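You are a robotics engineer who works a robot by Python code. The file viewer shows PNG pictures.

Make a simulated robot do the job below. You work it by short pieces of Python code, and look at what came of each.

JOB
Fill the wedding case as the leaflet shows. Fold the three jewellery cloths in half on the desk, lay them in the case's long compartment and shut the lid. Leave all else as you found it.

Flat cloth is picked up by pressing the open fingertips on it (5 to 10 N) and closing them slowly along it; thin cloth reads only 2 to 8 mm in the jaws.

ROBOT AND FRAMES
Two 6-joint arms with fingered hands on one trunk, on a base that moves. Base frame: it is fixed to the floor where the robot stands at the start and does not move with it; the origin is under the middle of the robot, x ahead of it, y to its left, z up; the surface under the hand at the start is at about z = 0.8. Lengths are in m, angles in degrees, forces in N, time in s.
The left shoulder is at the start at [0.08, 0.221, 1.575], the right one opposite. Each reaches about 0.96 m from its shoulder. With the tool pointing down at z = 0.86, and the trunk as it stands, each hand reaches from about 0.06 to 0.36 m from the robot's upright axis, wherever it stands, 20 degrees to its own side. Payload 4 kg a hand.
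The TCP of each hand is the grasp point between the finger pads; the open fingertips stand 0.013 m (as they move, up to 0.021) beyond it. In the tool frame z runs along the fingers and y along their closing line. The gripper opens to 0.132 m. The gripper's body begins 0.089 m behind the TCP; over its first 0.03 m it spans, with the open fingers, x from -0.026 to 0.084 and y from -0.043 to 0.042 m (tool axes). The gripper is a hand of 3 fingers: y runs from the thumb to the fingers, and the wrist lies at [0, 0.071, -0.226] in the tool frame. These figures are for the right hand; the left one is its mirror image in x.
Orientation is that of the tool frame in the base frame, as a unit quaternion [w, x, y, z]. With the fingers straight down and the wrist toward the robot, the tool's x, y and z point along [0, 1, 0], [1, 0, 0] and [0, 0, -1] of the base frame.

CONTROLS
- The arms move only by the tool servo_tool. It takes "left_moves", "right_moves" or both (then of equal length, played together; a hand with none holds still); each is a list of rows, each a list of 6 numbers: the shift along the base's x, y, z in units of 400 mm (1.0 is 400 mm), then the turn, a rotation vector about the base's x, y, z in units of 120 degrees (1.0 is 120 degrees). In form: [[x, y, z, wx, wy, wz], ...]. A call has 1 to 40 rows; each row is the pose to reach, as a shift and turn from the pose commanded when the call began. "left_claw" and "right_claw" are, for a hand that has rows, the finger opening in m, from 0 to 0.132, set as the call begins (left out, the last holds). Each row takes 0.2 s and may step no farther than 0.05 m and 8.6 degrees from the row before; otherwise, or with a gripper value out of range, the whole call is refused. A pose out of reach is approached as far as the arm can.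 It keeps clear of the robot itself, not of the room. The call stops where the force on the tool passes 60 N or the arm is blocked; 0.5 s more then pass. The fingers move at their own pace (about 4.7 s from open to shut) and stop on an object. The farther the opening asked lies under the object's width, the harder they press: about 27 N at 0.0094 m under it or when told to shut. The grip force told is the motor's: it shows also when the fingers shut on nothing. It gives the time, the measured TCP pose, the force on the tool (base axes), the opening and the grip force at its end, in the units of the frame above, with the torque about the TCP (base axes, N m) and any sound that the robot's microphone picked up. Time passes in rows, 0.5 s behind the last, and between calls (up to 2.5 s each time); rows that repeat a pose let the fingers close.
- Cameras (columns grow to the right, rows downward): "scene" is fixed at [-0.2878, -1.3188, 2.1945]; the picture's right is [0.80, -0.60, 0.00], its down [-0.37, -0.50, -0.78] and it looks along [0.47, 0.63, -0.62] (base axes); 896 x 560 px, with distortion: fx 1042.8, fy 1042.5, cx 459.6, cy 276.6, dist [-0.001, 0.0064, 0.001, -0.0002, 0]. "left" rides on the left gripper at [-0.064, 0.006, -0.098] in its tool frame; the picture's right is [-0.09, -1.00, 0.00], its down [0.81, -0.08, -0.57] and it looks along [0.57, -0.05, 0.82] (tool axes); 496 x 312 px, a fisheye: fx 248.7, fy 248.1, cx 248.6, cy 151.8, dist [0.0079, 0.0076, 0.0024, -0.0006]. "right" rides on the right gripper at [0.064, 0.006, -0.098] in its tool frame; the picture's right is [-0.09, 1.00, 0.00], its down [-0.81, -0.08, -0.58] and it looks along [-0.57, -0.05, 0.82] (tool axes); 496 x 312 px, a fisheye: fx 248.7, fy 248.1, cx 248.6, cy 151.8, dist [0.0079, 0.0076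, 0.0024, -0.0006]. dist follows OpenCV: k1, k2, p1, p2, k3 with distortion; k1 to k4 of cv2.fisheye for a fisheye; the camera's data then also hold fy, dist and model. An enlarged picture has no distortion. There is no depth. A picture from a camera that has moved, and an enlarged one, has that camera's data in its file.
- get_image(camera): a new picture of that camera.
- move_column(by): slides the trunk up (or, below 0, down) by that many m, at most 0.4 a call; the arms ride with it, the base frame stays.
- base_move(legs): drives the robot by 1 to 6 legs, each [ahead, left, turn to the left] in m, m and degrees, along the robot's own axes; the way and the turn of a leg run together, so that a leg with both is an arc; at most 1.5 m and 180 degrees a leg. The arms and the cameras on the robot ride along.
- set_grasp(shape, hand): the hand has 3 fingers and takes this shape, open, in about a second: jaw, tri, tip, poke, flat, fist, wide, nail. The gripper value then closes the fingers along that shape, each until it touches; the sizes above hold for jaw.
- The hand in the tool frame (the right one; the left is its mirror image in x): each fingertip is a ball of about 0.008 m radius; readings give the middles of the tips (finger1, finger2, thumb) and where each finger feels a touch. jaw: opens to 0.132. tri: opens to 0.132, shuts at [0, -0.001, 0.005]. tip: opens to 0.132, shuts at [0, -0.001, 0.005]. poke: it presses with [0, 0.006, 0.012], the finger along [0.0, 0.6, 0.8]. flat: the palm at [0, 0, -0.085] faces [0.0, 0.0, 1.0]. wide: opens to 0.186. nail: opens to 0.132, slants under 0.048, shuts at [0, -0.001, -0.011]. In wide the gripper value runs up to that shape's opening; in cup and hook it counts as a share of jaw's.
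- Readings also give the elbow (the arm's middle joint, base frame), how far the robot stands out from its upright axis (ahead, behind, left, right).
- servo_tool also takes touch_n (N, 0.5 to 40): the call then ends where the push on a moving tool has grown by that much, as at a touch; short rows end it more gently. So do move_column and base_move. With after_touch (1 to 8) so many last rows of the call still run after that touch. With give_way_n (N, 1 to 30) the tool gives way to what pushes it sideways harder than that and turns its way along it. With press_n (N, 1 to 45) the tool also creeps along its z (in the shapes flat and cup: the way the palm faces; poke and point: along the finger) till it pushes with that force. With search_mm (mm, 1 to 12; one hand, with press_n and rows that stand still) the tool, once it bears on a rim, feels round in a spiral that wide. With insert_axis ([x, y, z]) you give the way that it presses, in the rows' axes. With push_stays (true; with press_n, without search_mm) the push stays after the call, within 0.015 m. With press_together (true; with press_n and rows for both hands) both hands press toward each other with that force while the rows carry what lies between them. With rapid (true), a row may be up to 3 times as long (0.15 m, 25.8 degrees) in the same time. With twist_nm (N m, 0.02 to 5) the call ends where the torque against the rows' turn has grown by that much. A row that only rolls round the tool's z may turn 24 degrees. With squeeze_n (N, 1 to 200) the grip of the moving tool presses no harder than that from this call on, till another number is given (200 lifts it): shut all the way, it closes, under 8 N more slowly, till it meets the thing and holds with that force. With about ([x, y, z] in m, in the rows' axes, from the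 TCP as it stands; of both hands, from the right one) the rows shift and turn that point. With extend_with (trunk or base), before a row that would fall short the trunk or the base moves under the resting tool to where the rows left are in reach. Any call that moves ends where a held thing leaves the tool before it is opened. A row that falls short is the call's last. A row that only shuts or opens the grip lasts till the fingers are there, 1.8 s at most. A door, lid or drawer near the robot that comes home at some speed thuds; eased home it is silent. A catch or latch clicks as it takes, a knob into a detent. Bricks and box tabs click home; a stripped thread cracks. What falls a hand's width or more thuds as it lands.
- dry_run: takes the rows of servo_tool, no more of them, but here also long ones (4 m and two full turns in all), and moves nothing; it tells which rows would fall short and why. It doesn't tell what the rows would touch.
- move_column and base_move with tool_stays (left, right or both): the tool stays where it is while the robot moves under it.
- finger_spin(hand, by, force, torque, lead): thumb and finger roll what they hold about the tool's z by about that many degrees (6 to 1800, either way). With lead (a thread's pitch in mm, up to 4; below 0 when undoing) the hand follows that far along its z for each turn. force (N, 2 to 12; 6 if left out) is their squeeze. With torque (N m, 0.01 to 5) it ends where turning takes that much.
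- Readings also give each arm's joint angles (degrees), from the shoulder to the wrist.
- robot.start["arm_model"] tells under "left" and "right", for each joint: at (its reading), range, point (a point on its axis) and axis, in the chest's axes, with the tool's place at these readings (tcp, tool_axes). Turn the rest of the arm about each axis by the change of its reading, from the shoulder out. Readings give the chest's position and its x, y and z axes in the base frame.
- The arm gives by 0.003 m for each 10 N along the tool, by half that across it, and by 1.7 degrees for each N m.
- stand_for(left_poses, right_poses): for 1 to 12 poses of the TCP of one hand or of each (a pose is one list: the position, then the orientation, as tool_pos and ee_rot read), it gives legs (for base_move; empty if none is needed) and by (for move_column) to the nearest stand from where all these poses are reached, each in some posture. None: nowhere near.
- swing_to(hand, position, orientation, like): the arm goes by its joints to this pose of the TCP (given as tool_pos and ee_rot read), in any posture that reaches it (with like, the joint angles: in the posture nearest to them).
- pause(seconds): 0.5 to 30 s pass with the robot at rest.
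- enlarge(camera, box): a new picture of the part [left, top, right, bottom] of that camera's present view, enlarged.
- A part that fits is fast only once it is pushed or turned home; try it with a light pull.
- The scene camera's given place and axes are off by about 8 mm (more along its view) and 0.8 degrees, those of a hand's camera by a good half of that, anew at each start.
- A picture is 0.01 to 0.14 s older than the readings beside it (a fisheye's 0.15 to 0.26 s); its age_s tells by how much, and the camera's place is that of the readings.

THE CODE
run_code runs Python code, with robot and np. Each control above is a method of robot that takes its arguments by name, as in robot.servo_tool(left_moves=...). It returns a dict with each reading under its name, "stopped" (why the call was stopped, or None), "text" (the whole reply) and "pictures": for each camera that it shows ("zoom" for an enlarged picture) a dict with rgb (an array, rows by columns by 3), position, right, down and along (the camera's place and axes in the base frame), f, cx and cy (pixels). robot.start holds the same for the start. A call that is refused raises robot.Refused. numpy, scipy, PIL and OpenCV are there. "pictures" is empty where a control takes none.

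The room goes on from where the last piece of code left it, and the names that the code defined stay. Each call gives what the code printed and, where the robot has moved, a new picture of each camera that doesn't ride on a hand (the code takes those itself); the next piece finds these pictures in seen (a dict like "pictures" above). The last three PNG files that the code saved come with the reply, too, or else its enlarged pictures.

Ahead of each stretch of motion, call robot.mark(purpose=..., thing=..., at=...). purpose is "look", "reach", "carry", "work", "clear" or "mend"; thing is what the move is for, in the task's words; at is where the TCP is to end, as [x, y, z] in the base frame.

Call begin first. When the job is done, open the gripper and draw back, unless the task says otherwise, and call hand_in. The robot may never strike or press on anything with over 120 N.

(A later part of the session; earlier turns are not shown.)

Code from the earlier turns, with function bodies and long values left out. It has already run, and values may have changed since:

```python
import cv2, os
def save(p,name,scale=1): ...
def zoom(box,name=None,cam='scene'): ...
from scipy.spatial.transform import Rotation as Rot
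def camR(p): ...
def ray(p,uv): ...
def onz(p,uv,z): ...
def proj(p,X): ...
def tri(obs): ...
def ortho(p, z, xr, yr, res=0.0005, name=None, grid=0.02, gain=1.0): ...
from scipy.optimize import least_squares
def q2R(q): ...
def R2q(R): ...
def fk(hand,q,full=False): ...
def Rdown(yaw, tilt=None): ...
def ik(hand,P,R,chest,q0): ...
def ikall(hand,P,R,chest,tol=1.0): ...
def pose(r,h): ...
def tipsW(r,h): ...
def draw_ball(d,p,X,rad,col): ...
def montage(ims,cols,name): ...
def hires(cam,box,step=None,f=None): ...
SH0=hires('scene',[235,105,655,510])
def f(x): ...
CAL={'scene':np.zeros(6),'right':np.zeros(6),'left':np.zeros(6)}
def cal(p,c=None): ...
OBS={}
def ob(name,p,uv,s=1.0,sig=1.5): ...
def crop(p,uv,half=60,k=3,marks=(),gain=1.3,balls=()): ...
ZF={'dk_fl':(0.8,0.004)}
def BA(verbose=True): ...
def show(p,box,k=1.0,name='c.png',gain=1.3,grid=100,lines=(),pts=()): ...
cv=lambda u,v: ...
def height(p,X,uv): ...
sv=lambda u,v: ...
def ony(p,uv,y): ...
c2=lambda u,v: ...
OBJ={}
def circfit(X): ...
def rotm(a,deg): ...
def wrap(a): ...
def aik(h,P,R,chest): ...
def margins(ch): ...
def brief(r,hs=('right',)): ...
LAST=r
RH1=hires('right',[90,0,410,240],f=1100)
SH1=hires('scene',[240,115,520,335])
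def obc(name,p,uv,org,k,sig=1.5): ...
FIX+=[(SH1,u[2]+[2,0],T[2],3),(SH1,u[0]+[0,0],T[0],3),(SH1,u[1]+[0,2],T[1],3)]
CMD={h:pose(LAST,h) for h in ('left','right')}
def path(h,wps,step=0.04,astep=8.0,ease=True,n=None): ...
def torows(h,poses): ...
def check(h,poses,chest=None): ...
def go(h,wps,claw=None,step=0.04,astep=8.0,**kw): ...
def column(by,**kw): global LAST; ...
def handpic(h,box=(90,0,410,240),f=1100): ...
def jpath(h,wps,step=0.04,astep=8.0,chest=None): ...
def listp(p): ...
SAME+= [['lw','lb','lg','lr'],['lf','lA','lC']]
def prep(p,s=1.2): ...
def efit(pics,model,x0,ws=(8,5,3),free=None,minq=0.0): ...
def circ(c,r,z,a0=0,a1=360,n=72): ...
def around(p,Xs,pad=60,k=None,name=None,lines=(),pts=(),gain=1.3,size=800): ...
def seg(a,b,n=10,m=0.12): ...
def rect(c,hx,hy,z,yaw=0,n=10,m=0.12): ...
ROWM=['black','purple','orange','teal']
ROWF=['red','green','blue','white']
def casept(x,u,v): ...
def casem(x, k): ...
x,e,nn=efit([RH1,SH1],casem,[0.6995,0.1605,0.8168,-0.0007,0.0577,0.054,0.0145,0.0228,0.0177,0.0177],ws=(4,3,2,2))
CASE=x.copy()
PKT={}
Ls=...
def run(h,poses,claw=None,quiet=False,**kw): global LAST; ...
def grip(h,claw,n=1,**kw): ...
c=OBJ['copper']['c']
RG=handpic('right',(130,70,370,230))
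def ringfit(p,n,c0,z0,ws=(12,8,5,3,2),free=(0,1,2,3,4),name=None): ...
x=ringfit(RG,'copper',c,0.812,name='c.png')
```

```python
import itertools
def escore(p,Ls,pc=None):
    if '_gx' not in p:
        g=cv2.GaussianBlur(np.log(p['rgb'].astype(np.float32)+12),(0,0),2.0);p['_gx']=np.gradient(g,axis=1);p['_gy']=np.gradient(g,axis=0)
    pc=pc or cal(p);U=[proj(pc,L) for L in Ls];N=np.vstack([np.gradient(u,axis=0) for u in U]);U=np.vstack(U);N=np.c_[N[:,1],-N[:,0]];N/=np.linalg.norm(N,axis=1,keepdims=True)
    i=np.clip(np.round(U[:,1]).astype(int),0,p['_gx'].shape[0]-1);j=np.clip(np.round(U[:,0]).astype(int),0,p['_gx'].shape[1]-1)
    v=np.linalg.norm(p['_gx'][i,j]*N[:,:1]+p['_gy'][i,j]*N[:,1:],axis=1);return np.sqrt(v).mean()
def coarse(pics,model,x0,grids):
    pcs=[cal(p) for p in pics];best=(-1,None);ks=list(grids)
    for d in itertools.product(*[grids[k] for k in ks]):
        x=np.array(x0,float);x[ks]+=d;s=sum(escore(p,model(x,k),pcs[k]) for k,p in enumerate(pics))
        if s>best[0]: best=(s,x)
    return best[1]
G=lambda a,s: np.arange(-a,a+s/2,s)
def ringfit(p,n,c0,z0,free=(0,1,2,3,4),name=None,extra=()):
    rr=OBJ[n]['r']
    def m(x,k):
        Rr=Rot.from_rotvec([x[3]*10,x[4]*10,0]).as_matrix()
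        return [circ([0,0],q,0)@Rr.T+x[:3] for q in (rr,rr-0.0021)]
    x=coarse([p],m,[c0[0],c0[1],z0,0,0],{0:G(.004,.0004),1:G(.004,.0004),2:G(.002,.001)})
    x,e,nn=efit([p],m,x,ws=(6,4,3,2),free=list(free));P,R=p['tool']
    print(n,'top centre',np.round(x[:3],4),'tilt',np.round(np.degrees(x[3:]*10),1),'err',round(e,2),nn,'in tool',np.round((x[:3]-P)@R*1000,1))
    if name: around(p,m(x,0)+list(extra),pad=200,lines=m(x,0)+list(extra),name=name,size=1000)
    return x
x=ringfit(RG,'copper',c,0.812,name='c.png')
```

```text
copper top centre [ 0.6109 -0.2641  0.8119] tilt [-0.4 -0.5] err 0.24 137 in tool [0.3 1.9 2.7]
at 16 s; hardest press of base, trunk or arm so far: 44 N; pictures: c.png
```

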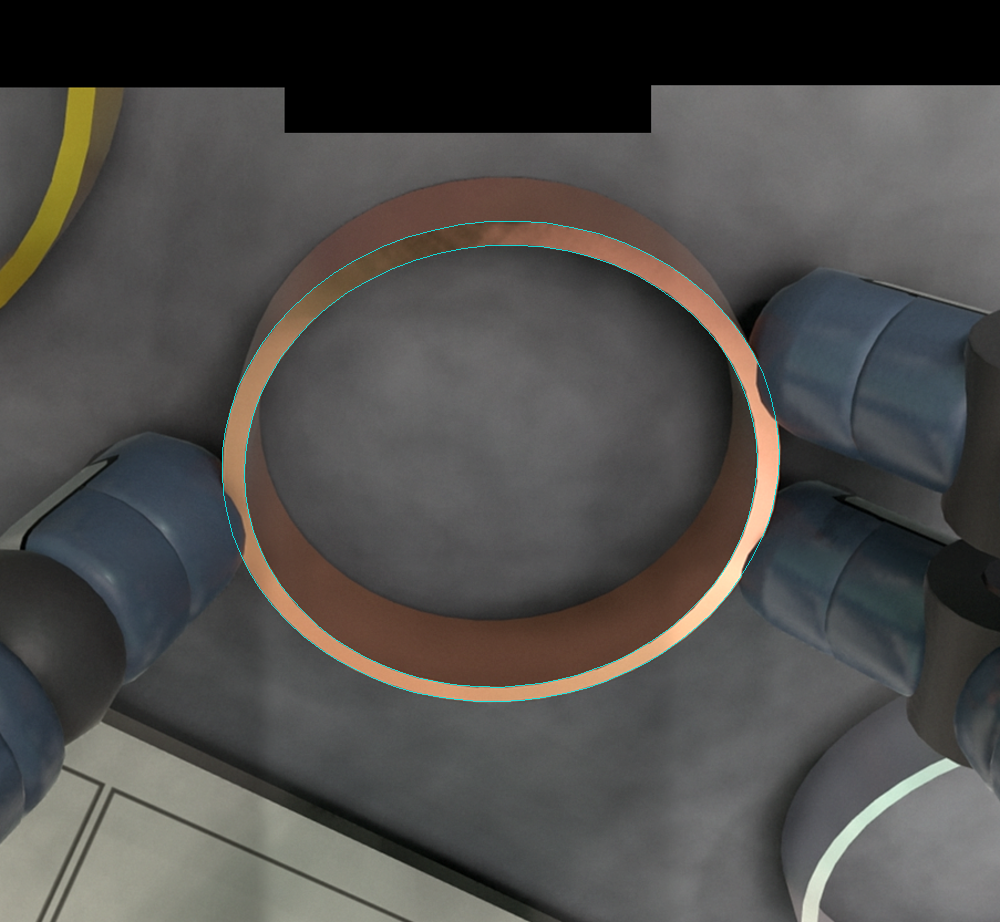

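```python
from scipy.spatial import cKDTree
S=cal(SH0)
cL=np.float32([[979,319],[1529,716],[1246,1240],[754,797]])/0.6;d=ray(S,cL)
def f(x):
    X=d*x[:,None];a=X[1]-X[0];b=X[2]-X[3];e=X[3]-X[0]
    return np.r_[a-b,a@e,(X[2:,2].mean()+S['position'][2]-0.802)]
LEAF=d*least_squares(f,[2,2,2,2]).x[:,None]+S['position'];print(np.round(LEAF,4))
for n,uv in dict(lid_rim_top=(604,84),lid_back_top=(660,67),lid_rim_bot=(604,366)).items(): print(n,ony(S,sv(*uv),0.399))
def quad(a,b,c_,s=0.005):
    a,b,c_=map(np.array,(a,b,c_));u=np.linspace(0,1,int(np.linalg.norm(b-a)/s)+2);v=np.linspace(0,1,int(np.linalg.norm(c_-a)/s)+2)
    return (a+u[:,None,None]*(b-a)+v[None,:,None]*(c_-a)).reshape(-1,3)
def C3(u,v,z): return np.r_[casept(CASE,u,v),z]
VR,VL=-0.1155,0.2405   # inner faces of the right and left walls, in the case's axes
OBST={'leaflet':quad(LEAF[3],LEAF[2],LEAF[0]),
 'lid':np.vstack([quad(C3(.121,v,.836),C3(.162,v,.836),C3(.129,v,1.036)) for v in (VR,VL,VR-.006,VL+.006)]+[quad(C3(.129,VR,z),C3(.129,VL,z),C3(.17,VR,z)) for z in (1.03,1.036)]+[quad(C3(.156,VR,.836),C3(.156,VL,.836),C3(.164,VR,1.036)),quad(C3(.119,VR,.841),C3(.119,VL,.841),C3(.16,VR,.841))])}
TREES={k:cKDTree(v) for k,v in OBST.items()}
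def boxpts(lo,hi,s=0.01):
    g=np.meshgrid(*[np.linspace(a,b,int((b-a)/s)+2) for a,b in zip(lo,hi)]);return np.c_[g[0].ravel(),g[1].ravel(),g[2].ravel()]
def handcloud(h,w):
    sx=1 if h=='right' else -1
    parts={'cam':(boxpts((.026,-.012,-.135),(.084,.028,-.089)),0),'box':(boxpts((-.07,-.012,-.135),(-.026,.028,-.089)),0),'body':(boxpts((-.03,-.046,-.14),(.03,.05,-.085)),0),
     'wrist':(np.array([[0,.071,-.226]]),.075),'flange':(np.array([[0,.035,-.18],[0,.015,-.15]]),.045),
     'fingers':(np.vstack([seg([x,s*(w/2+.009),.005],[x,s*(w/2+.022),-.04],6,0) for x,s in((.012,1),(-.012,1),(0,-1))]+[seg([x,s*(w/2+.022),-.04],[x,s*.03,-.09],6,0) for x,s in((.012,1),(-.012,1),(0,-1))]),.010)}
    return {k:(v*[sx,1,1],r_) for k,(v,r_) in parts.items()}
def clear(h,poses,w):
    out={}
    for k,(v,rad) in handcloud(h,w).items():
        for o,T in TREES.items():
            ds=[T.query(P+v@R.T)[0].min()-rad for P,R in poses];i=int(np.argmin(ds))
            if ds[i]<0.03: out[k+'/'+o]=(round(ds[i]*1000),i)
    print('clearance mm',out);return out
HELD=(x[:3]-RG['tool'][0])@RG['tool'][1]
def tcp_for(c,ztop,R): return np.r_[c,ztop]-R@HELD
P0=CMD['right'][0]
for yaw in (130,125):
    R=Rdown(yaw);Pt=tcp_for(PKT['copper'],0.8292,R)
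    p=path('right',[(P0+[-0.003,0.003,0.05],Rdown(130)),([0.60,-0.15,0.885],R),([0.635,0.05,0.885],R),([0.71,0.09,0.875],R),(Pt+[0,0,0.03],R),(Pt+[0,0,0.02],R)]);check('right',p);clear('right',p+[(Pt,R)],0.054)
```

```text
[[ 0.8195  0.0269  1.0662]
 [ 0.8188 -0.3879  1.0615]
 [ 0.6692 -0.3842  0.7997]
 [ 0.67    0.0304  0.8043]]
lid_rim_top [0.82801007 0.399      1.03718278]
lid_back_top [0.8690071  0.399      1.03513722]
lid_rim_bot [0.81980743 0.399      0.83681277]
rows 15 min margin 16.3 at 1 [  29.    6.    0.   91.  -16.  -60. -156.] end [ -14.   28.    0.   58.  -38.  -70. -107.] max dq 11.0
clearance mm {'cam/leaflet': (9, 15), 'body/leaflet': (2, 14), 'body/lid': (19, 15), 'flange/leaflet': (21, 15), 'flange/lid': (29, 13), 'fingers/leaflet': (13, 11), 'fingers/lid': (12, 15)}
rows 15 min margin 16.8 at 1 [  29.    6.    0.   91.  -16.  -60. -155.] end [ -15.   29.    0.   56.  -39.  -73. -102.] max dq 11.0
clearance mm {'cam/leaflet': (14, 15), 'box/lid': (27, 15), 'body/leaflet': (2, 13), 'body/lid': (17, 15), 'wrist/lid': (30, 15), 'flange/leaflet': (22, 15), 'flange/lid': (28, 13), 'fingers/leaflet': (12, 11), 'fingers/lid': (16, 15)}
at 16 s; hardest press of base, trunk or arm so far: 44 N; pictures: none, as the robot has not moved
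```

```python
VR,VL=-0.1184,0.2359
R=Rdown(131);Pt=tcp_for(PKT['copper'],0.8292,R)
p=path('right',[(P0+[-0.003,0.003,0.05],Rdown(130)),([0.60,-0.15,0.885],R),([0.625,0.05,0.885],R),([0.70,0.105,0.878],R),(Pt+[-0.006,0.008,0.034],R),(Pt+[0,0,0.022],R)],step=0.035);check('right',p);clear('right',p,0.054)
robot.mark(purpose='carry',thing='copper bangle',at=Pt.tolist())
r=run('right',p)
RG=handpic('right',(130,40,370,230))
x=ringfit(RG,'copper',PKT['copper'],(CMD['right'][0]+CMD['right'][1]@HELD)[2],name='c.png',extra=[circ(PKT['copper'],0.021,0.829),circ(PKT['copper'],0.0245,0.8172)])
z=zoom([400,170,520,300],'c2.png')
```

```text
rows 17 min margin 16.1 at 1 [  29.    6.    0.   90.  -15.  -60. -156.] end [ -14.   27.    0.   59.  -38.  -70. -108.] max dq 9.0
clearance mm {'cam/leaflet': (16, 16), 'body/leaflet': (1, 16), 'body/lid': (20, 16), 'flange/leaflet': (24, 16), 'fingers/leaflet': (29, 13), 'fingers/lid': (12, 16)}
t 20.3 stopped None chest [0.1178, 0.2224, 1.4565] base [0.1138, 0.2208, -0.0]
right [0.7661 0.0819 0.8539] yaw 130.9 z [-0.003 -0.003 -1.   ] F [-0.4, 0.4, -0.6] T [-0.07, -0.08, 0.02] open 0.049 grip 7.7
  tips [[0.0117, 0.0322, 0.005], [-0.0115, 0.0318, 0.005], [0.0003, -0.0337, 0.0043]] q [-14.4, 26.4, 0.0, 60.4, -37.6, -70.9, -108.9]
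right joints allow a turn about the tool's z of: [60.0, -50.0] | hardest press of base, trunk or arm so far: 44 N
copper top centre [0.765 0.083 0.851] tilt [-0.4 -0.2] err 0.25 136 in tool [0.1 1.6 2.9]
at 20 s; hardest press of base, trunk or arm so far: 44 N; pictures: scene, c.png, c2.png
```

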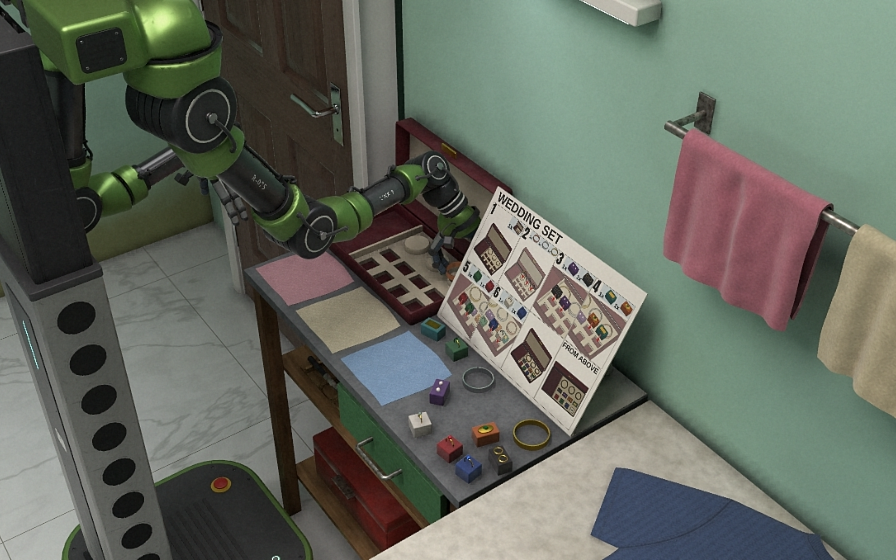

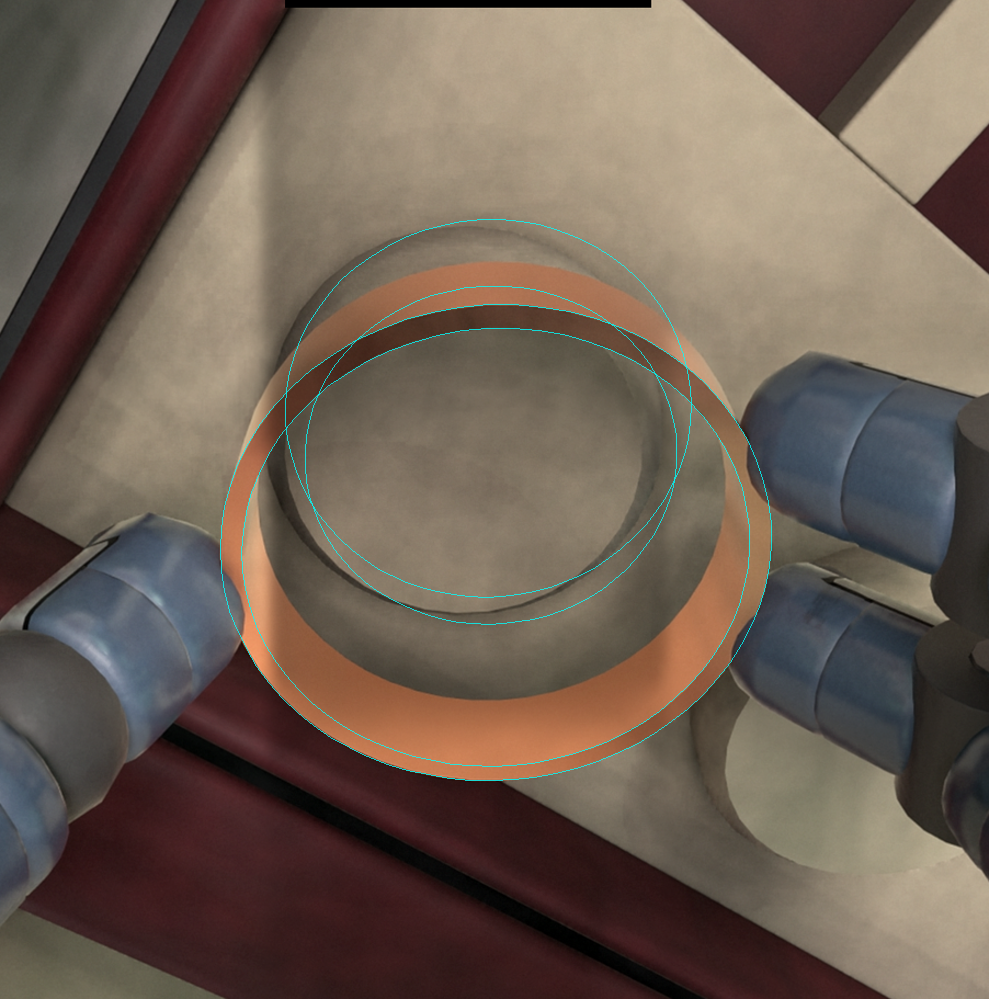

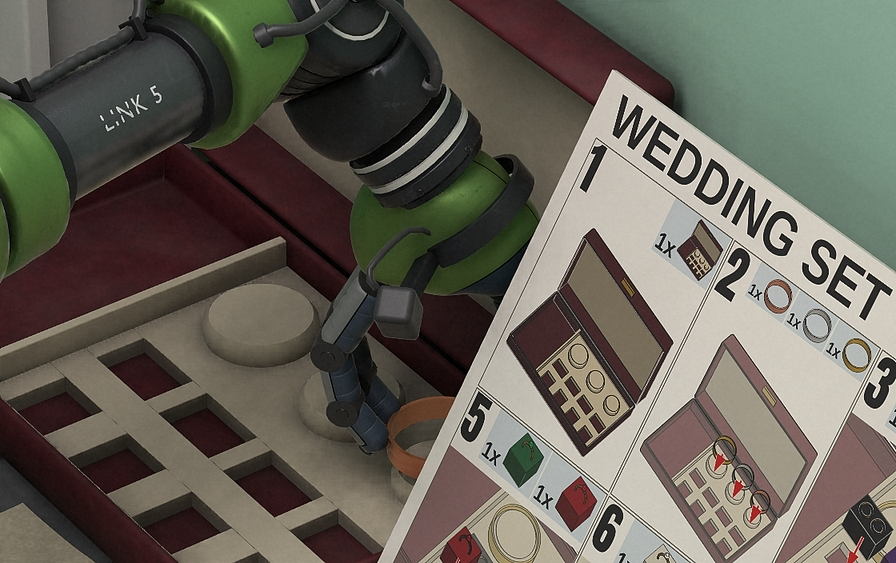

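```python
RH4=handpic('right',(130,0,450,230))
Ls=casem(CASE,2)+[circ(PKT[n],r_,0.829) for n,r_ in (('copper',.021),('silver',.024),('gold',.027))]
Ls=[L for L in Ls if ((L-RH4['position'])@RH4['along']).min()>0.03]
I=show(RH4,(0,0,RH4['rgb'].shape[1],RH4['rgb'].shape[0]),0.7,'c.png',lines=Ls);print(RH4['rgb'].shape)
```

```text
(1669, 2069, 3)
at 20 s; hardest press of base, trunk or arm so far: 44 N; pictures: c.png
```

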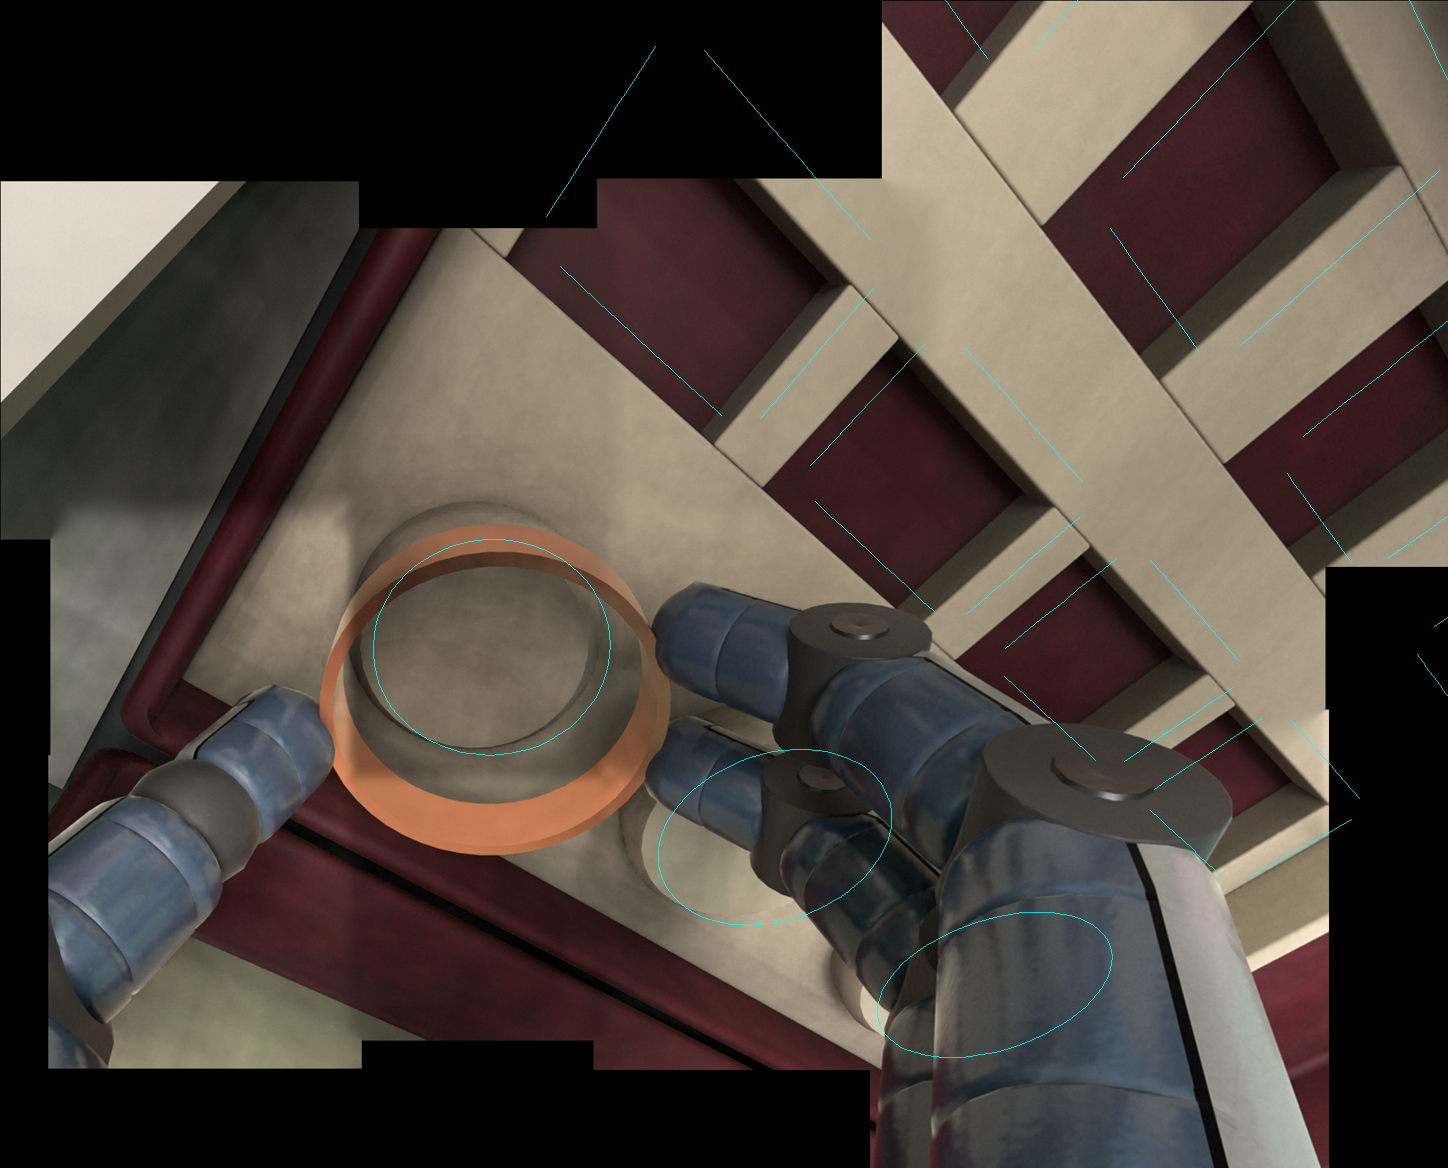

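```python
for n,uv in dict(t_br=(507,258),t_bl=(714,444),t_fl=(847,285),o_br=(763,487),o_fr=(898,337),o_fl=(1056,508),p_fr=(1089,545),p_fl=(1206,674),k_fr=(1233,703),w_bl=(955,110),b_br=(1043,225),b_bl=(1162,381),b_fl=(1399,166),g_br=(1224,464)).items(): ob(n,RH4,uv,0.7,2)
OBS.pop('teal_fr',None)
def cal(p,c=None,dv=None):
    c=CAL[p['cam']] if c is None else c
    dv=p.get('dv',np.zeros(6)) if dv is None else dv
    R=camR(p);q={k:v for k,v in p.items() if k[0]!='_'};q['position']=np.array(p['position'])+c[:3]@R+dv[:3]
    R2=Rot.from_rotvec(c[3:]).as_matrix().T@R@Rot.from_rotvec(dv[3:]).as_matrix().T;q['right'],q['down'],q['along']=R2;return q
def BA(verbose=True,sp=0.0006,sa=0.08):
    names=[n for n in OBS if len(OBS[n])>1];cams=['scene','right','left']
    views={}
    for n in names:
        for p,uv,s in OBS[n]: views.setdefault(id(p),[p,[],[],[]]);v=views[id(p)];v[1].append(names.index(n));v[2].append(uv);v[3].append(s)
    hv=[k for k in views if views[k][0]['cam']!='scene'];o=18+6*len(hv)
    X0=np.array([tri([(cal(p),uv) for p,uv,s in OBS[n]])[0] for n in names])
    grp=[[names.index(n) for n in g if n in names] for g in SAME];grp=[g for g in grp if len(g)>1]
    def f(x):
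        C={c:x[6*i:6*i+6] for i,c in enumerate(cams)};X=x[o:].reshape(-1,3);res=[]
        for k,(p,ii,uv,s) in views.items():
            dv=x[18+6*hv.index(k):][:6] if k in hv else np.zeros(6)
            res.append(((proj(cal(p,C[p['cam']],dv),X[ii])-np.array(uv))/np.array(s)[:,None]).ravel())
        for p,uv,Xk,s in FIX: res.append((proj(cal(p,C[p['cam']],np.zeros(6)),Xk)[0]-uv)/s)
        for n in ZF: res.append([(X[names.index(n),2]-ZF[n][0])/ZF[n][1]])
        for g in grp: res.append((X[g,2]-X[g,2].mean())/0.0002)
        res.append(C['scene']/np.r_[.005,.005,.010,[np.radians(.5)]*3])
        for h in('right','left'): res.append(C[h]/np.r_[.003,.003,.005,[np.radians(.3)]*3])
        res.append((x[18:o].reshape(-1,6)/np.r_[[sp]*3,[np.radians(sa)]*3]).ravel())
        return np.concatenate(res)
    s=least_squares(f,np.r_[np.concatenate([CAL[c] for c in cams]),np.zeros(o-18),X0.ravel()],x_scale=1e-3,loss='soft_l1',f_scale=2)
    for i,c in enumerate(cams): CAL[c]=s.x[6*i:6*i+6]
    sd=np.sqrt(np.diag(np.linalg.inv(s.jac.T@s.jac)))
    for i,c in enumerate(cams): print(c,np.round(CAL[c][:3]*1000,1),np.round(np.degrees(CAL[c][3:]),2),'sd',np.round(sd[6*i:6*i+3]*1000,1),np.round(np.degrees(sd[6*i+3:6*i+6]),2))
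    for i,k in enumerate(hv):
        dv=s.x[18+6*i:24+6*i];views[k][0]['dv']=dv;print(' view',np.round(views[k][0]['tool'][0],3),np.round(dv[:3]*1000,1),np.round(np.degrees(dv[3:]),2))
    PT={n:X for n,X in zip(names,s.x[o:].reshape(-1,3))}
    if verbose:
        for n in names: print(n,np.round(PT[n],4),[np.round(proj(cal(p),PT[n])[0]-uv,1).tolist() for p,uv,_ in OBS[n]])
        for p,uv,Xk,s_ in FIX: print('fix',p['cam'],np.round(proj(cal(p,dv=np.zeros(6)),Xk)[0]-uv,1))
    return PT
PT=BA()
```

```text
scene [-4.9 -2.9  5. ] [ 0.39  0.28 -0.17] sd [3.5 3.5 3.7] [0.1  0.1  0.09]
right [-2.9  1.2 -0.8] [0.08 0.28 0.43] sd [0.6 0.6 0.6] [0.13 0.15 0.11]
left [5.3 0.5 4.2] [-0.11  0.09  0.45] sd [1.  0.8 0.8] [0.28 0.29 0.3 ]
 view [ 0.559 -0.092  0.938] [-0.2 -0.3 -0.1] [-0.03  0.01  0.01]
 view [0.673 0.129 0.939] [ 0.6  0.4 -0.2] [ 0.01 -0.02  0.02]
 view [ 0.61  -0.266  0.882] [ 0.8 -0.2  0.1] [-0.02 -0.01 -0.04]
 view [0.503 0.37  0.907] [-0.   0.1  0.1] [ 0.01  0.   -0.  ]
 view [0.766 0.082 0.854] [-1.5  1.3  3.5] [0.08 0.07 0.01]
bl_fr [ 0.437  -0.1172  0.8013] [[-1.6, 0.8], [1.2, -0.1]]
bl_br [ 0.5929 -0.1269  0.8011] [[1.0, -3.2], [-1.5, -0.2], [0.1, 1.2]]
pearl1 [ 0.5453 -0.1564  0.828 ] [[0.3, 1.6], [0.9, 0.0], [0.8, 0.3]]
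pearl2 [ 0.5309 -0.1674  0.828 ] [[0.2, 1.4], [-0.5, 0.2], [0.1, 0.7]]
st_g [ 0.6353 -0.0848  0.8414] [[-1.1, 0.6], [-0.5, -0.1], [1.1, 0.1]]
st_w [ 0.4602 -0.2085  0.8413] [[1.0, -0.5], [-0.8, 0.0]]
st_r [ 0.468  -0.2881  0.8413] [[0.1, -0.5], [-0.3, 0.5]]
st_b [ 0.4665 -0.3445  0.8414] [[0.0, 0.4], [0.1, -0.6]]
st_o [ 0.5405 -0.2982  0.8297] [[0.1, -0.0], [-0.1, -0.0]]
hoop1 [ 0.5259 -0.3528  0.827 ] [[-1.1, 0.5], [1.3, 0.5]]
hoop2 [ 0.5212 -0.372   0.827 ] [[-0.3, 0.1], [0.4, 0.2]]
teal_br [ 0.6453 -0.0202  0.8279] [[0.3, -0.4], [0.1, 0.2], [-0.2, -0.2]]
pk_fl [0.4481 0.3982 0.8013] [[-0.2, 0.6], [-0.2, 0.1]]
dk_fl [0.4265 0.4125 0.798 ] [[1.2, 0.2], [0.5, 0.6]]
g_br [0.664  0.1732 0.8157] [[0.3, 0.4], [0.0, -0.4], [0.2, -0.1]]
b_bl [0.6636 0.1509 0.8158] [[0.3, -0.3], [-0.8, -0.6], [-0.8, -0.6]]
b_br [0.6632 0.1152 0.8158] [[0.4, 0.3], [-1.1, -0.3], [-0.2, 0.4]]
w_bl [0.6629 0.0929 0.8157] [[0.5, 0.1], [-0.2, -0.0], [0.4, 0.1]]
p_br [0.7152 0.1674 0.8157] [[-0.7, 0.0], [0.7, 0.4]]
p_fr [0.6859 0.1676 0.8157] [[-1.2, 0.2], [0.4, 1.1], [0.1, 1.3]]
p_fl [0.6866 0.2132 0.8157] [[-0.3, -0.0], [-0.4, -0.1]]
o_bl [0.7147 0.1552 0.8157] [[1.0, -0.1], [-1.0, -0.5]]
o_br [0.714  0.1094 0.8157] [[-0.8, -0.2], [-0.1, 0.3], [-0.9, 0.3]]
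o_fr [0.6851 0.1097 0.8156] [[-0.6, -0.5], [0.9, 1.3], [0.5, 0.1]]
o_fl [0.6856 0.1556 0.8158] [[-0.6, -0.4], [0.2, -0.7], [-1.4, -1.5]]
t_bl [0.7139 0.0972 0.8158] [[0.8, 0.5], [-0.5, -0.4], [0.5, 0.3]]
t_fl [0.6852 0.0974 0.8157] [[1.4, 0.7], [0.6, 0.3], [2.4, 0.3]]
k_fr [0.6866 0.2255 0.8157] [[0.5, 0.4], [0.9, 0.7]]
bg_br [0.5951 0.0521 0.8013] [[0.5, 0.3], [-0.6, -0.7]]
b_fl [0.6287 0.1513 0.8157] [[1.5, -0.1], [0.9, -0.3]]
t_br [0.7133 0.0518 0.8158] [[-0.1, -0.9], [-0.5, -0.3]]
lf [ 0.6695 -0.3791  0.8107] [[0.2, 0.1], [0.4, -0.3], [0.4, -1.1]]
lw [ 0.6867 -0.3651  0.8404] [[0.1, 0.3], [0.4, 0.2], [0.3, 1.5]]
lb [ 0.6868 -0.3509  0.8404] [[0.0, 0.5], [0.2, 0.8], [-0.5, -0.2]]
lg [ 0.6871 -0.3367  0.8404] [[0.1, 0.5], [0.5, 0.8], [-0.4, 0.8]]
lr [ 0.6874 -0.3222  0.8403] [[-0.2, -0.4], [-0.4, 0.2], [-1.0, 1.3]]
lo [ 0.6933 -0.3511  0.8523] [[-0.2, -0.3], [-0.6, -0.4], [0.8, -2.1]]
lA [ 0.671  -0.2796  0.8106] [[-0.3, -0.6], [-0.9, -0.7]]
lC [ 0.6722 -0.1787  0.8107] [[-0.6, -1.0], [-2.4, -1.9]]
fix scene [ 1.  -1.8]
fix scene [ 1.7 -4. ]
fix scene [-2.3 -1.5]
fix right [-14.9 -15.4]
fix right [-18.2  -2.4]
fix right [1.7 3.9]
fix left [  1.5 -10.7]
fix left [ 2.  -0.5]
fix left [-0.8  9.7]
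fix scene [-2.7 -0.5]
fix scene [-1.4 -0.2]
fix scene [-1.4 -2.3]
at 20 s; hardest press of base, trunk or arm so far: 44 N; pictures: none, as the robot has not moved
```

```python
r=robot.pause(seconds=0.5);LAST=r;CMD={k:pose(r,k) for k in CMD};brief(r)
RH5=handpic('right',(130,0,450,230))
x=ringfit(RH5,'copper',PKT['copper'],(CMD['right'][0]+CMD['right'][1]@HELD)[2])
show(RH5,(0,0,RH5['rgb'].shape[1],RH5['rgb'].shape[0]),0.7,'c.png',pts=[PT[n] for n in PT if any(o[0] is RH4 for o in OBS[n])],lines=[circ(PKT['copper'],.021,.828)]);
```

```text
t 20.8 stopped None chest [0.1179, 0.2226, 1.4565] base [0.1138, 0.2208, -0.0]
right [0.7659 0.0822 0.8536] yaw 130.9 z [-0.001 -0.003 -1.   ] F [-0.4, 0.2, -0.5] T [-0.05, -0.05, 0.01] open 0.049 grip 7.8
  tips [[0.0117, 0.0322, 0.005], [-0.0115, 0.0318, 0.005], [0.0003, -0.0337, 0.0043]] q [-14.4, 26.4, 0.0, 60.4, -37.7, -70.8, -108.8]
hardest press of base, trunk or arm so far: 44 N
copper top centre [0.7641 0.0831 0.8512] tilt [-0.4 -0.2] err 0.25 140 in tool [0.7 1.9 2.4]
at 21 s; hardest press of base, trunk or arm so far: 44 N; pictures: scene, c.png
```

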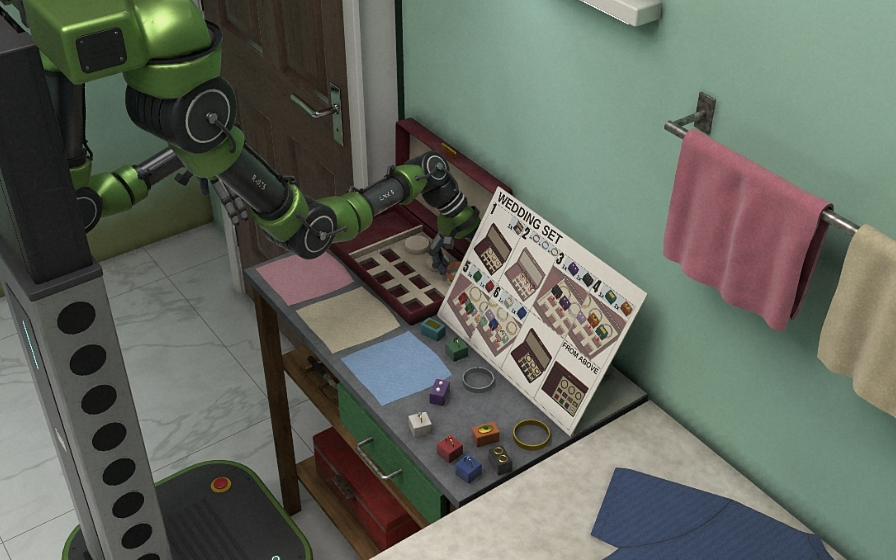

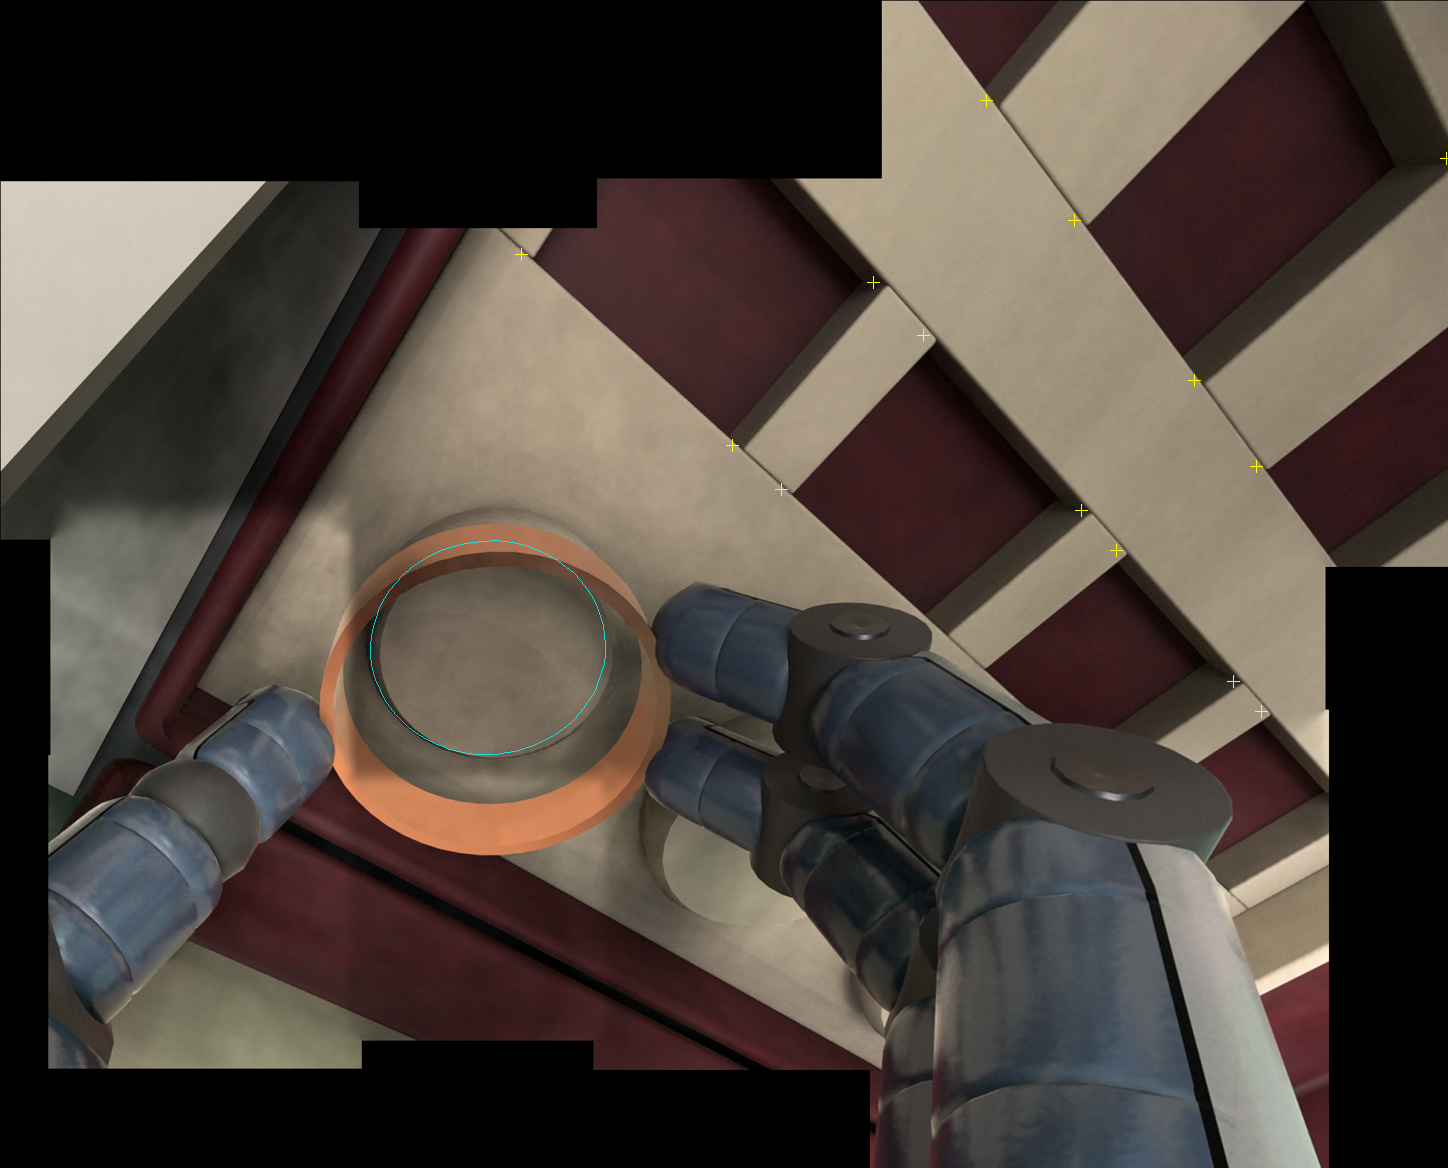

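```python
for n in OBS: OBS[n]=[o for o in OBS[n] if o[0] is not RH4]
for n,uv in dict(t_br=(533,257),t_bl=(743,448),t_fl=(888,286),o_br=(793,492),o_fr=(936,339),o_fl=(1092,514),p_fr=(1126,552),p_fl=(1241,683),k_fr=(1270,713),w_bl=(999,108),b_br=(1088,224),b_bl=(1205,385),g_br=(1267,470)).items(): ob(n,RH5,uv,0.7,2)
PT=BA(False)
def setcase():
    global CASE
    x,e,nn=efit([RH1,SH1],casem,CASE,ws=(6,4,3,2,2));print(np.round(x,5),e,nn);CASE=x.copy()
    for i in range(4): PKT[ROWM[i]]=casept(x,0,(1.5-i)*x[4]);PKT[ROWF[i]]=casept(x,-x[5],(1.5-i)*x[4])
    for n,u in (('gold',528),('silver',763),('copper',981)): PKT[n]=casept(x,196/169*x[4],(1.5+(501-u)/169)*x[4])
    print({k:np.round(v,4).tolist() for k,v in PKT.items()})
setcase()
x=ringfit(RH5,'copper',PKT['copper'],(CMD['right'][0]+CMD['right'][1]@HELD)[2],name='c.png',extra=[circ(PKT['copper'],0.0205,CASE[2]+.012),circ(PKT['copper'],0.0245,CASE[2])])
```

```text
scene [-1.3 -1.8  6.2] [ 0.42  0.17 -0.19] sd [3.2 3.3 3.5] [0.09 0.09 0.09]
right [-3.7  0.8 -0.7] [0.01 0.33 0.35] sd [0.6 0.5 0.6] [0.13 0.13 0.1 ]
left [5.3 0.6 4.1] [-0.16  0.13  0.52] sd [1.  0.8 0.8] [0.29 0.3  0.31]
 view [ 0.559 -0.092  0.938] [ 0.1 -0.4 -0. ] [-0.02 -0.01  0.  ]
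 view [0.673 0.129 0.939] [0.6 0.6 0. ] [ 0.01 -0.03  0.  ]
 view [ 0.61  -0.266  0.882] [0.5 0.4 0.3] [ 0.02  0.   -0.02]
 view [0.503 0.37  0.907] [-0.2  0.2  0.2] [0.02 0.01 0.  ]
 view [0.766 0.082 0.854] [-0.2 -0.6  0.4] [-0.    0.01  0.01]
[ 6.9948e-01  1.6208e-01  8.1630e-01 -7.4000e-04  5.7850e-02  5.3910e-02
  1.4680e-02  2.2640e-02  1.7670e-02  1.7660e-02] 0.25108183965576136 450
{'black': [0.7006, 0.2488], 'red': [0.6467, 0.2495], 'purple': [0.6999, 0.191], 'green': [0.6459, 0.1917], 'orange': [0.6991, 0.1332], 'blue': [0.6452, 0.1339], 'teal': [0.6984, 0.0753], 'white': [0.6445, 0.076], 'gold': [0.7676, 0.2387], 'silver': [0.7665, 0.1583], 'copper': [0.7656, 0.0837]}
copper top centre [0.7642 0.0819 0.8513] tilt [-0.4 -0.3] err 0.24 138 in tool [1.5 0.9 2.3]
at 21 s; hardest press of base, trunk or arm so far: 44 N; pictures: c.png
```

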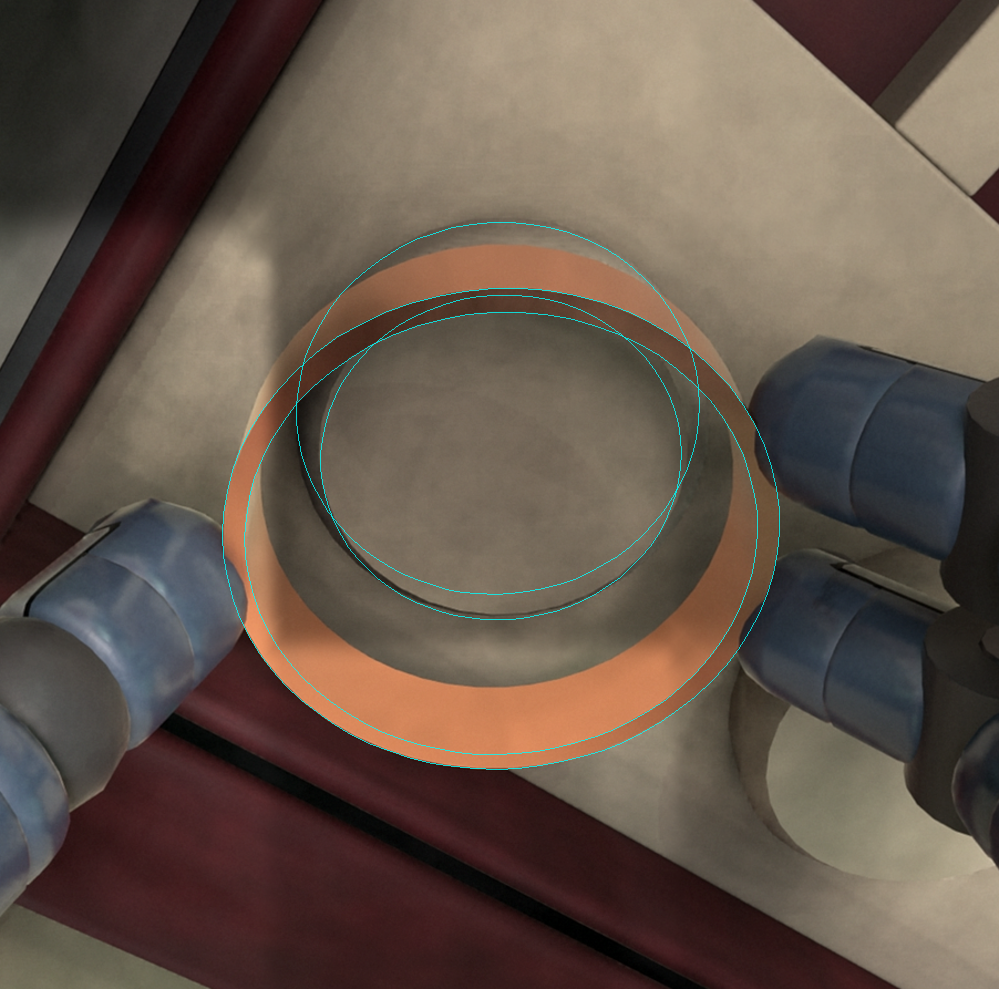

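```python
def lower(h,dxy,dz,R=None,touch=5,first=0.006,st=0.005,**kw):
    P,R0_=CMD[h];R=R0_ if R is None else R;n=max(1,int(np.ceil((dz-first)/st)))
    ps=[(P+[dxy[0],dxy[1],-z],R) for z in np.r_[first,first+(dz-first)*np.arange(1,n+1)/n]]
    return run(h,ps,touch_n=touch,**kw)
d=PKT['copper']-x[:2];print(d)
robot.mark(purpose='carry',thing='copper bangle',at=(CMD['right'][0]+[d[0],d[1],-0.0235]).tolist())
r=lower('right',d,x[2]-0.8283+0.0003)
```

```text
[0.00135042 0.00181625]
t 22.7 stopped None chest [0.1177, 0.2226, 1.4565] base [0.1138, 0.2208, -0.0]
right [0.7669 0.0837 0.8306] yaw 130.9 z [-0.003 -0.003 -1.   ] F [-0.2, 0.1, -0.4] T [0.02, -0.02, 0.01] open 0.049 grip 7.7
  tips [[0.0117, 0.0322, 0.005], [-0.0115, 0.0318, 0.005], [0.0003, -0.0337, 0.0043]] q [-14.5, 27.7, 0.0, 54.4, -38.8, -67.2, -105.6]
right joints allow a turn about the tool's z of: [40.0, -50.0] | hardest press of base, trunk or arm so far: 44 N
at 23 s; hardest press of base, trunk or arm so far: 44 N; pictures: scene
```

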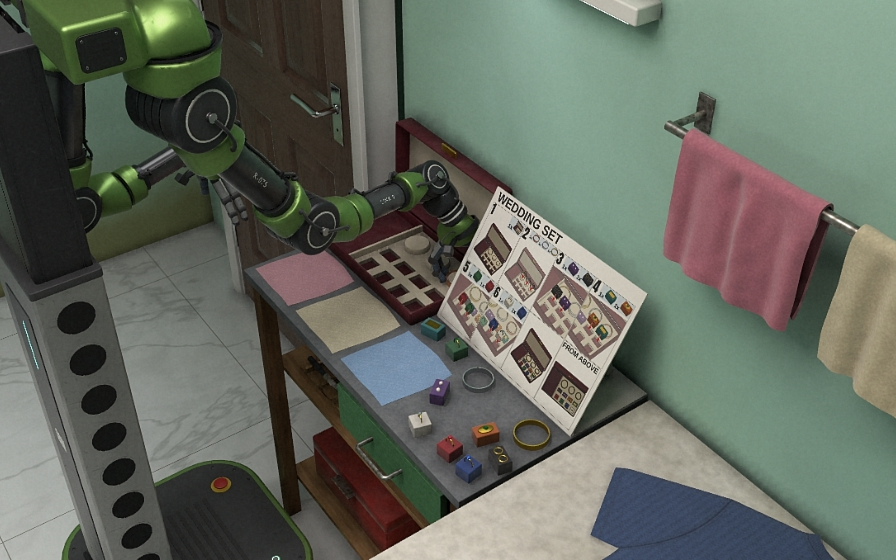

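```python
robot.mark(purpose='clear',thing='copper bangle',at=(CMD['right'][0]+[0,0,0.04]).tolist())
r=grip('right',0.057)
RG=handpic('right',(130,60,370,220))
x=ringfit(RG,'copper',PKT['copper'],0.8283,name='c.png')
```

```text
t 23.8 stopped None chest [0.1177, 0.2226, 1.4565] base [0.1138, 0.2208, -0.0]
right [0.7675 0.083  0.8309] yaw 130.9 z [-0.001 -0.003 -1.   ] F [-0.4, 0.3, 0.1] T [-0.05, -0.05, 0.01] open 0.0566 grip 0.1
  tips [[0.0112, 0.0361, 0.0053], [-0.0116, 0.0358, 0.0048], [-0.0004, -0.0371, 0.0037]] q [-14.4, 27.8, 0.0, 54.3, -38.8, -67.2, -105.7]
right joints allow a turn about the tool's z of: [40.0, -50.0] | hardest press of base, trunk or arm so far: 44 N
copper top centre [0.7658 0.0832 0.8278] tilt [0.1 0.1] err 0.25 142 in tool [1.1 1.3 3.1]
at 24 s; hardest press of base, trunk or arm so far: 44 N; pictures: scene, c.png
```

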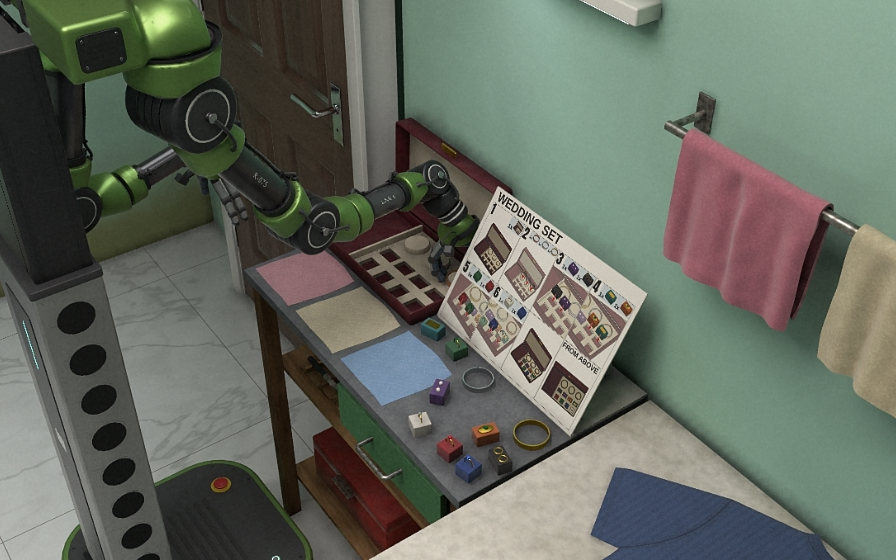

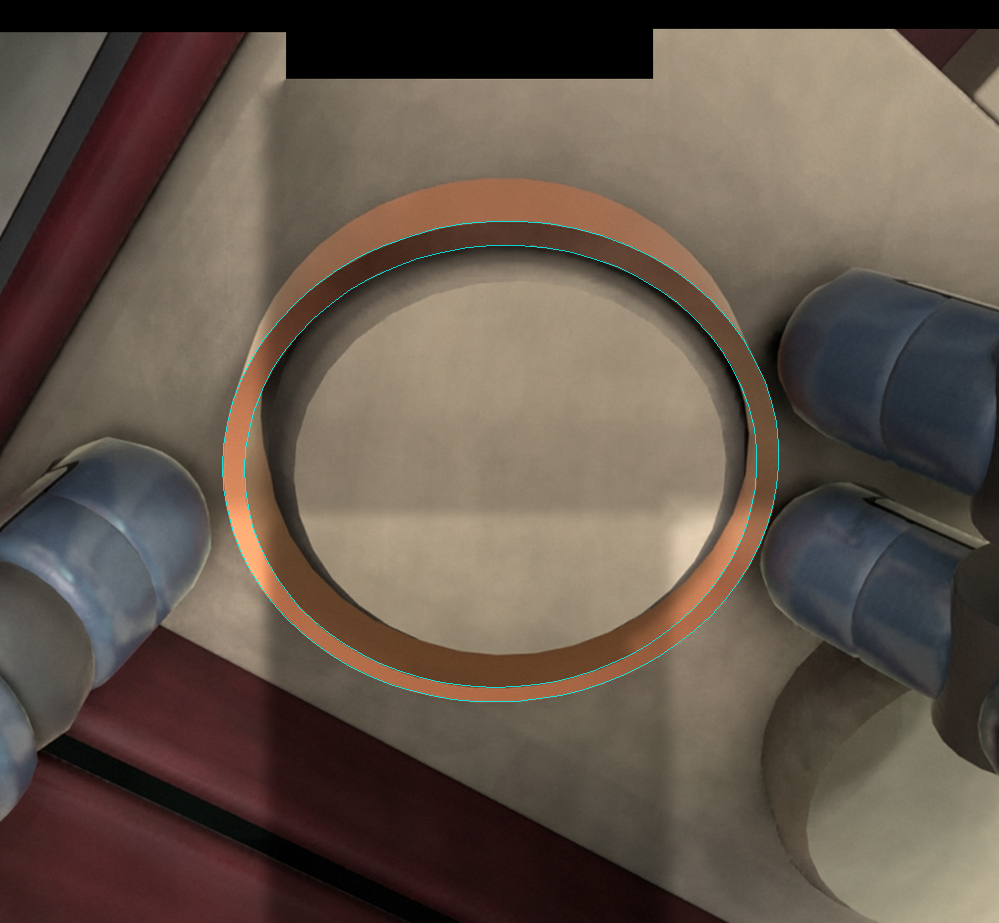

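```python
def hold(p,n=1): return list(p)+[p[-1]]*n
def up(h,dz,dxy=(0,0),claw=None,**kw):
    P,R=CMD[h];return run(h,[(P+[0,0,dz*0.3],R),(P+[dxy[0]*.4,dxy[1]*.4,dz*0.65],R),(P+[dxy[0],dxy[1],dz],R)],claw,**kw)
r=up('right',0.045,(-0.012,0.012),quiet=True)
c=OBJ['silver']['c'];R=Rdown(97);Pg=np.r_[c,0.8142]-R@[0,0.001,0]
p=path('right',[([0.69,0.10,0.885],Rdown(126)),([0.62,0.03,0.89],Rdown(117)),([0.612,-0.13,0.885],Rdown(100)),(Pg+[0,0,0.04],R),(Pg,R)],step=0.035);check('right',p);clear('right',p,0.072)
robot.mark(purpose='reach',thing='silver bangle',at=Pg.tolist())
r=run('right',p,claw=0.072)
r=grip('right',0.0,squeeze_n=8)
RG=handpic('right',(130,60,370,220))
x=ringfit(RG,'silver',c,0.812,name='c.png')
```

```text
rows 13 min margin 24.9 at 4 [ -13.    4.    0.   97.  -39.  -90. -108.] end [  14.    8.    0.   79.  -39.  -75. -105.] max dq 8.0
clearance mm {'body/leaflet': (25, 0), 'fingers/leaflet': (15, 1)}
t 28.0 stopped None chest [0.117, 0.2218, 1.4565] base [0.1138, 0.2208, -0.0]
right [ 0.6206 -0.1743  0.8142] yaw 97.3 z [-0.004 -0.002 -1.   ] F [-0.1, -0.2, 0.1] T [0.04, -0.01, 0.0] open 0.0713 grip 0.0
  tips [[0.0122, 0.0436, 0.0042], [-0.0122, 0.044, 0.0056], [-0.0003, -0.0453, 0.0036]] q [14.2, 7.8, 0.0, 80.3, -38.4, -74.9, -105.5]
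right joints allow a turn about the tool's z of: [80.0, -50.0] | hardest press of base, trunk or arm so far: 44 N
t 29.4 stopped None chest [0.1171, 0.2217, 1.4565] base [0.1138, 0.2208, -0.0]
right [ 0.6205 -0.1743  0.8141] yaw 97.3 z [-0.002 -0.002 -1.   ] F [-0.3, -0.3, 0.5] T [0.07, -0.04, 0.02] open 0.0552 grip 7.5
  tips [[0.0121, 0.0364, 0.0056], [-0.0133, 0.0353, 0.0046], [0.0, -0.0364, 0.0042]] q [14.2, 7.7, 0.0, 80.3, -38.5, -74.9, -105.5]
right joints allow a turn about the tool's z of: [80.0, -50.0] | hardest press of base, trunk or arm so far: 44 N
silver top centre [ 0.6203 -0.1729  0.8121] tilt [0.2 0.1] err 0.24 141 in tool [0.  1.4 2. ]
at 29 s; hardest press of base, trunk or arm so far: 44 N; pictures: scene, c.png
```

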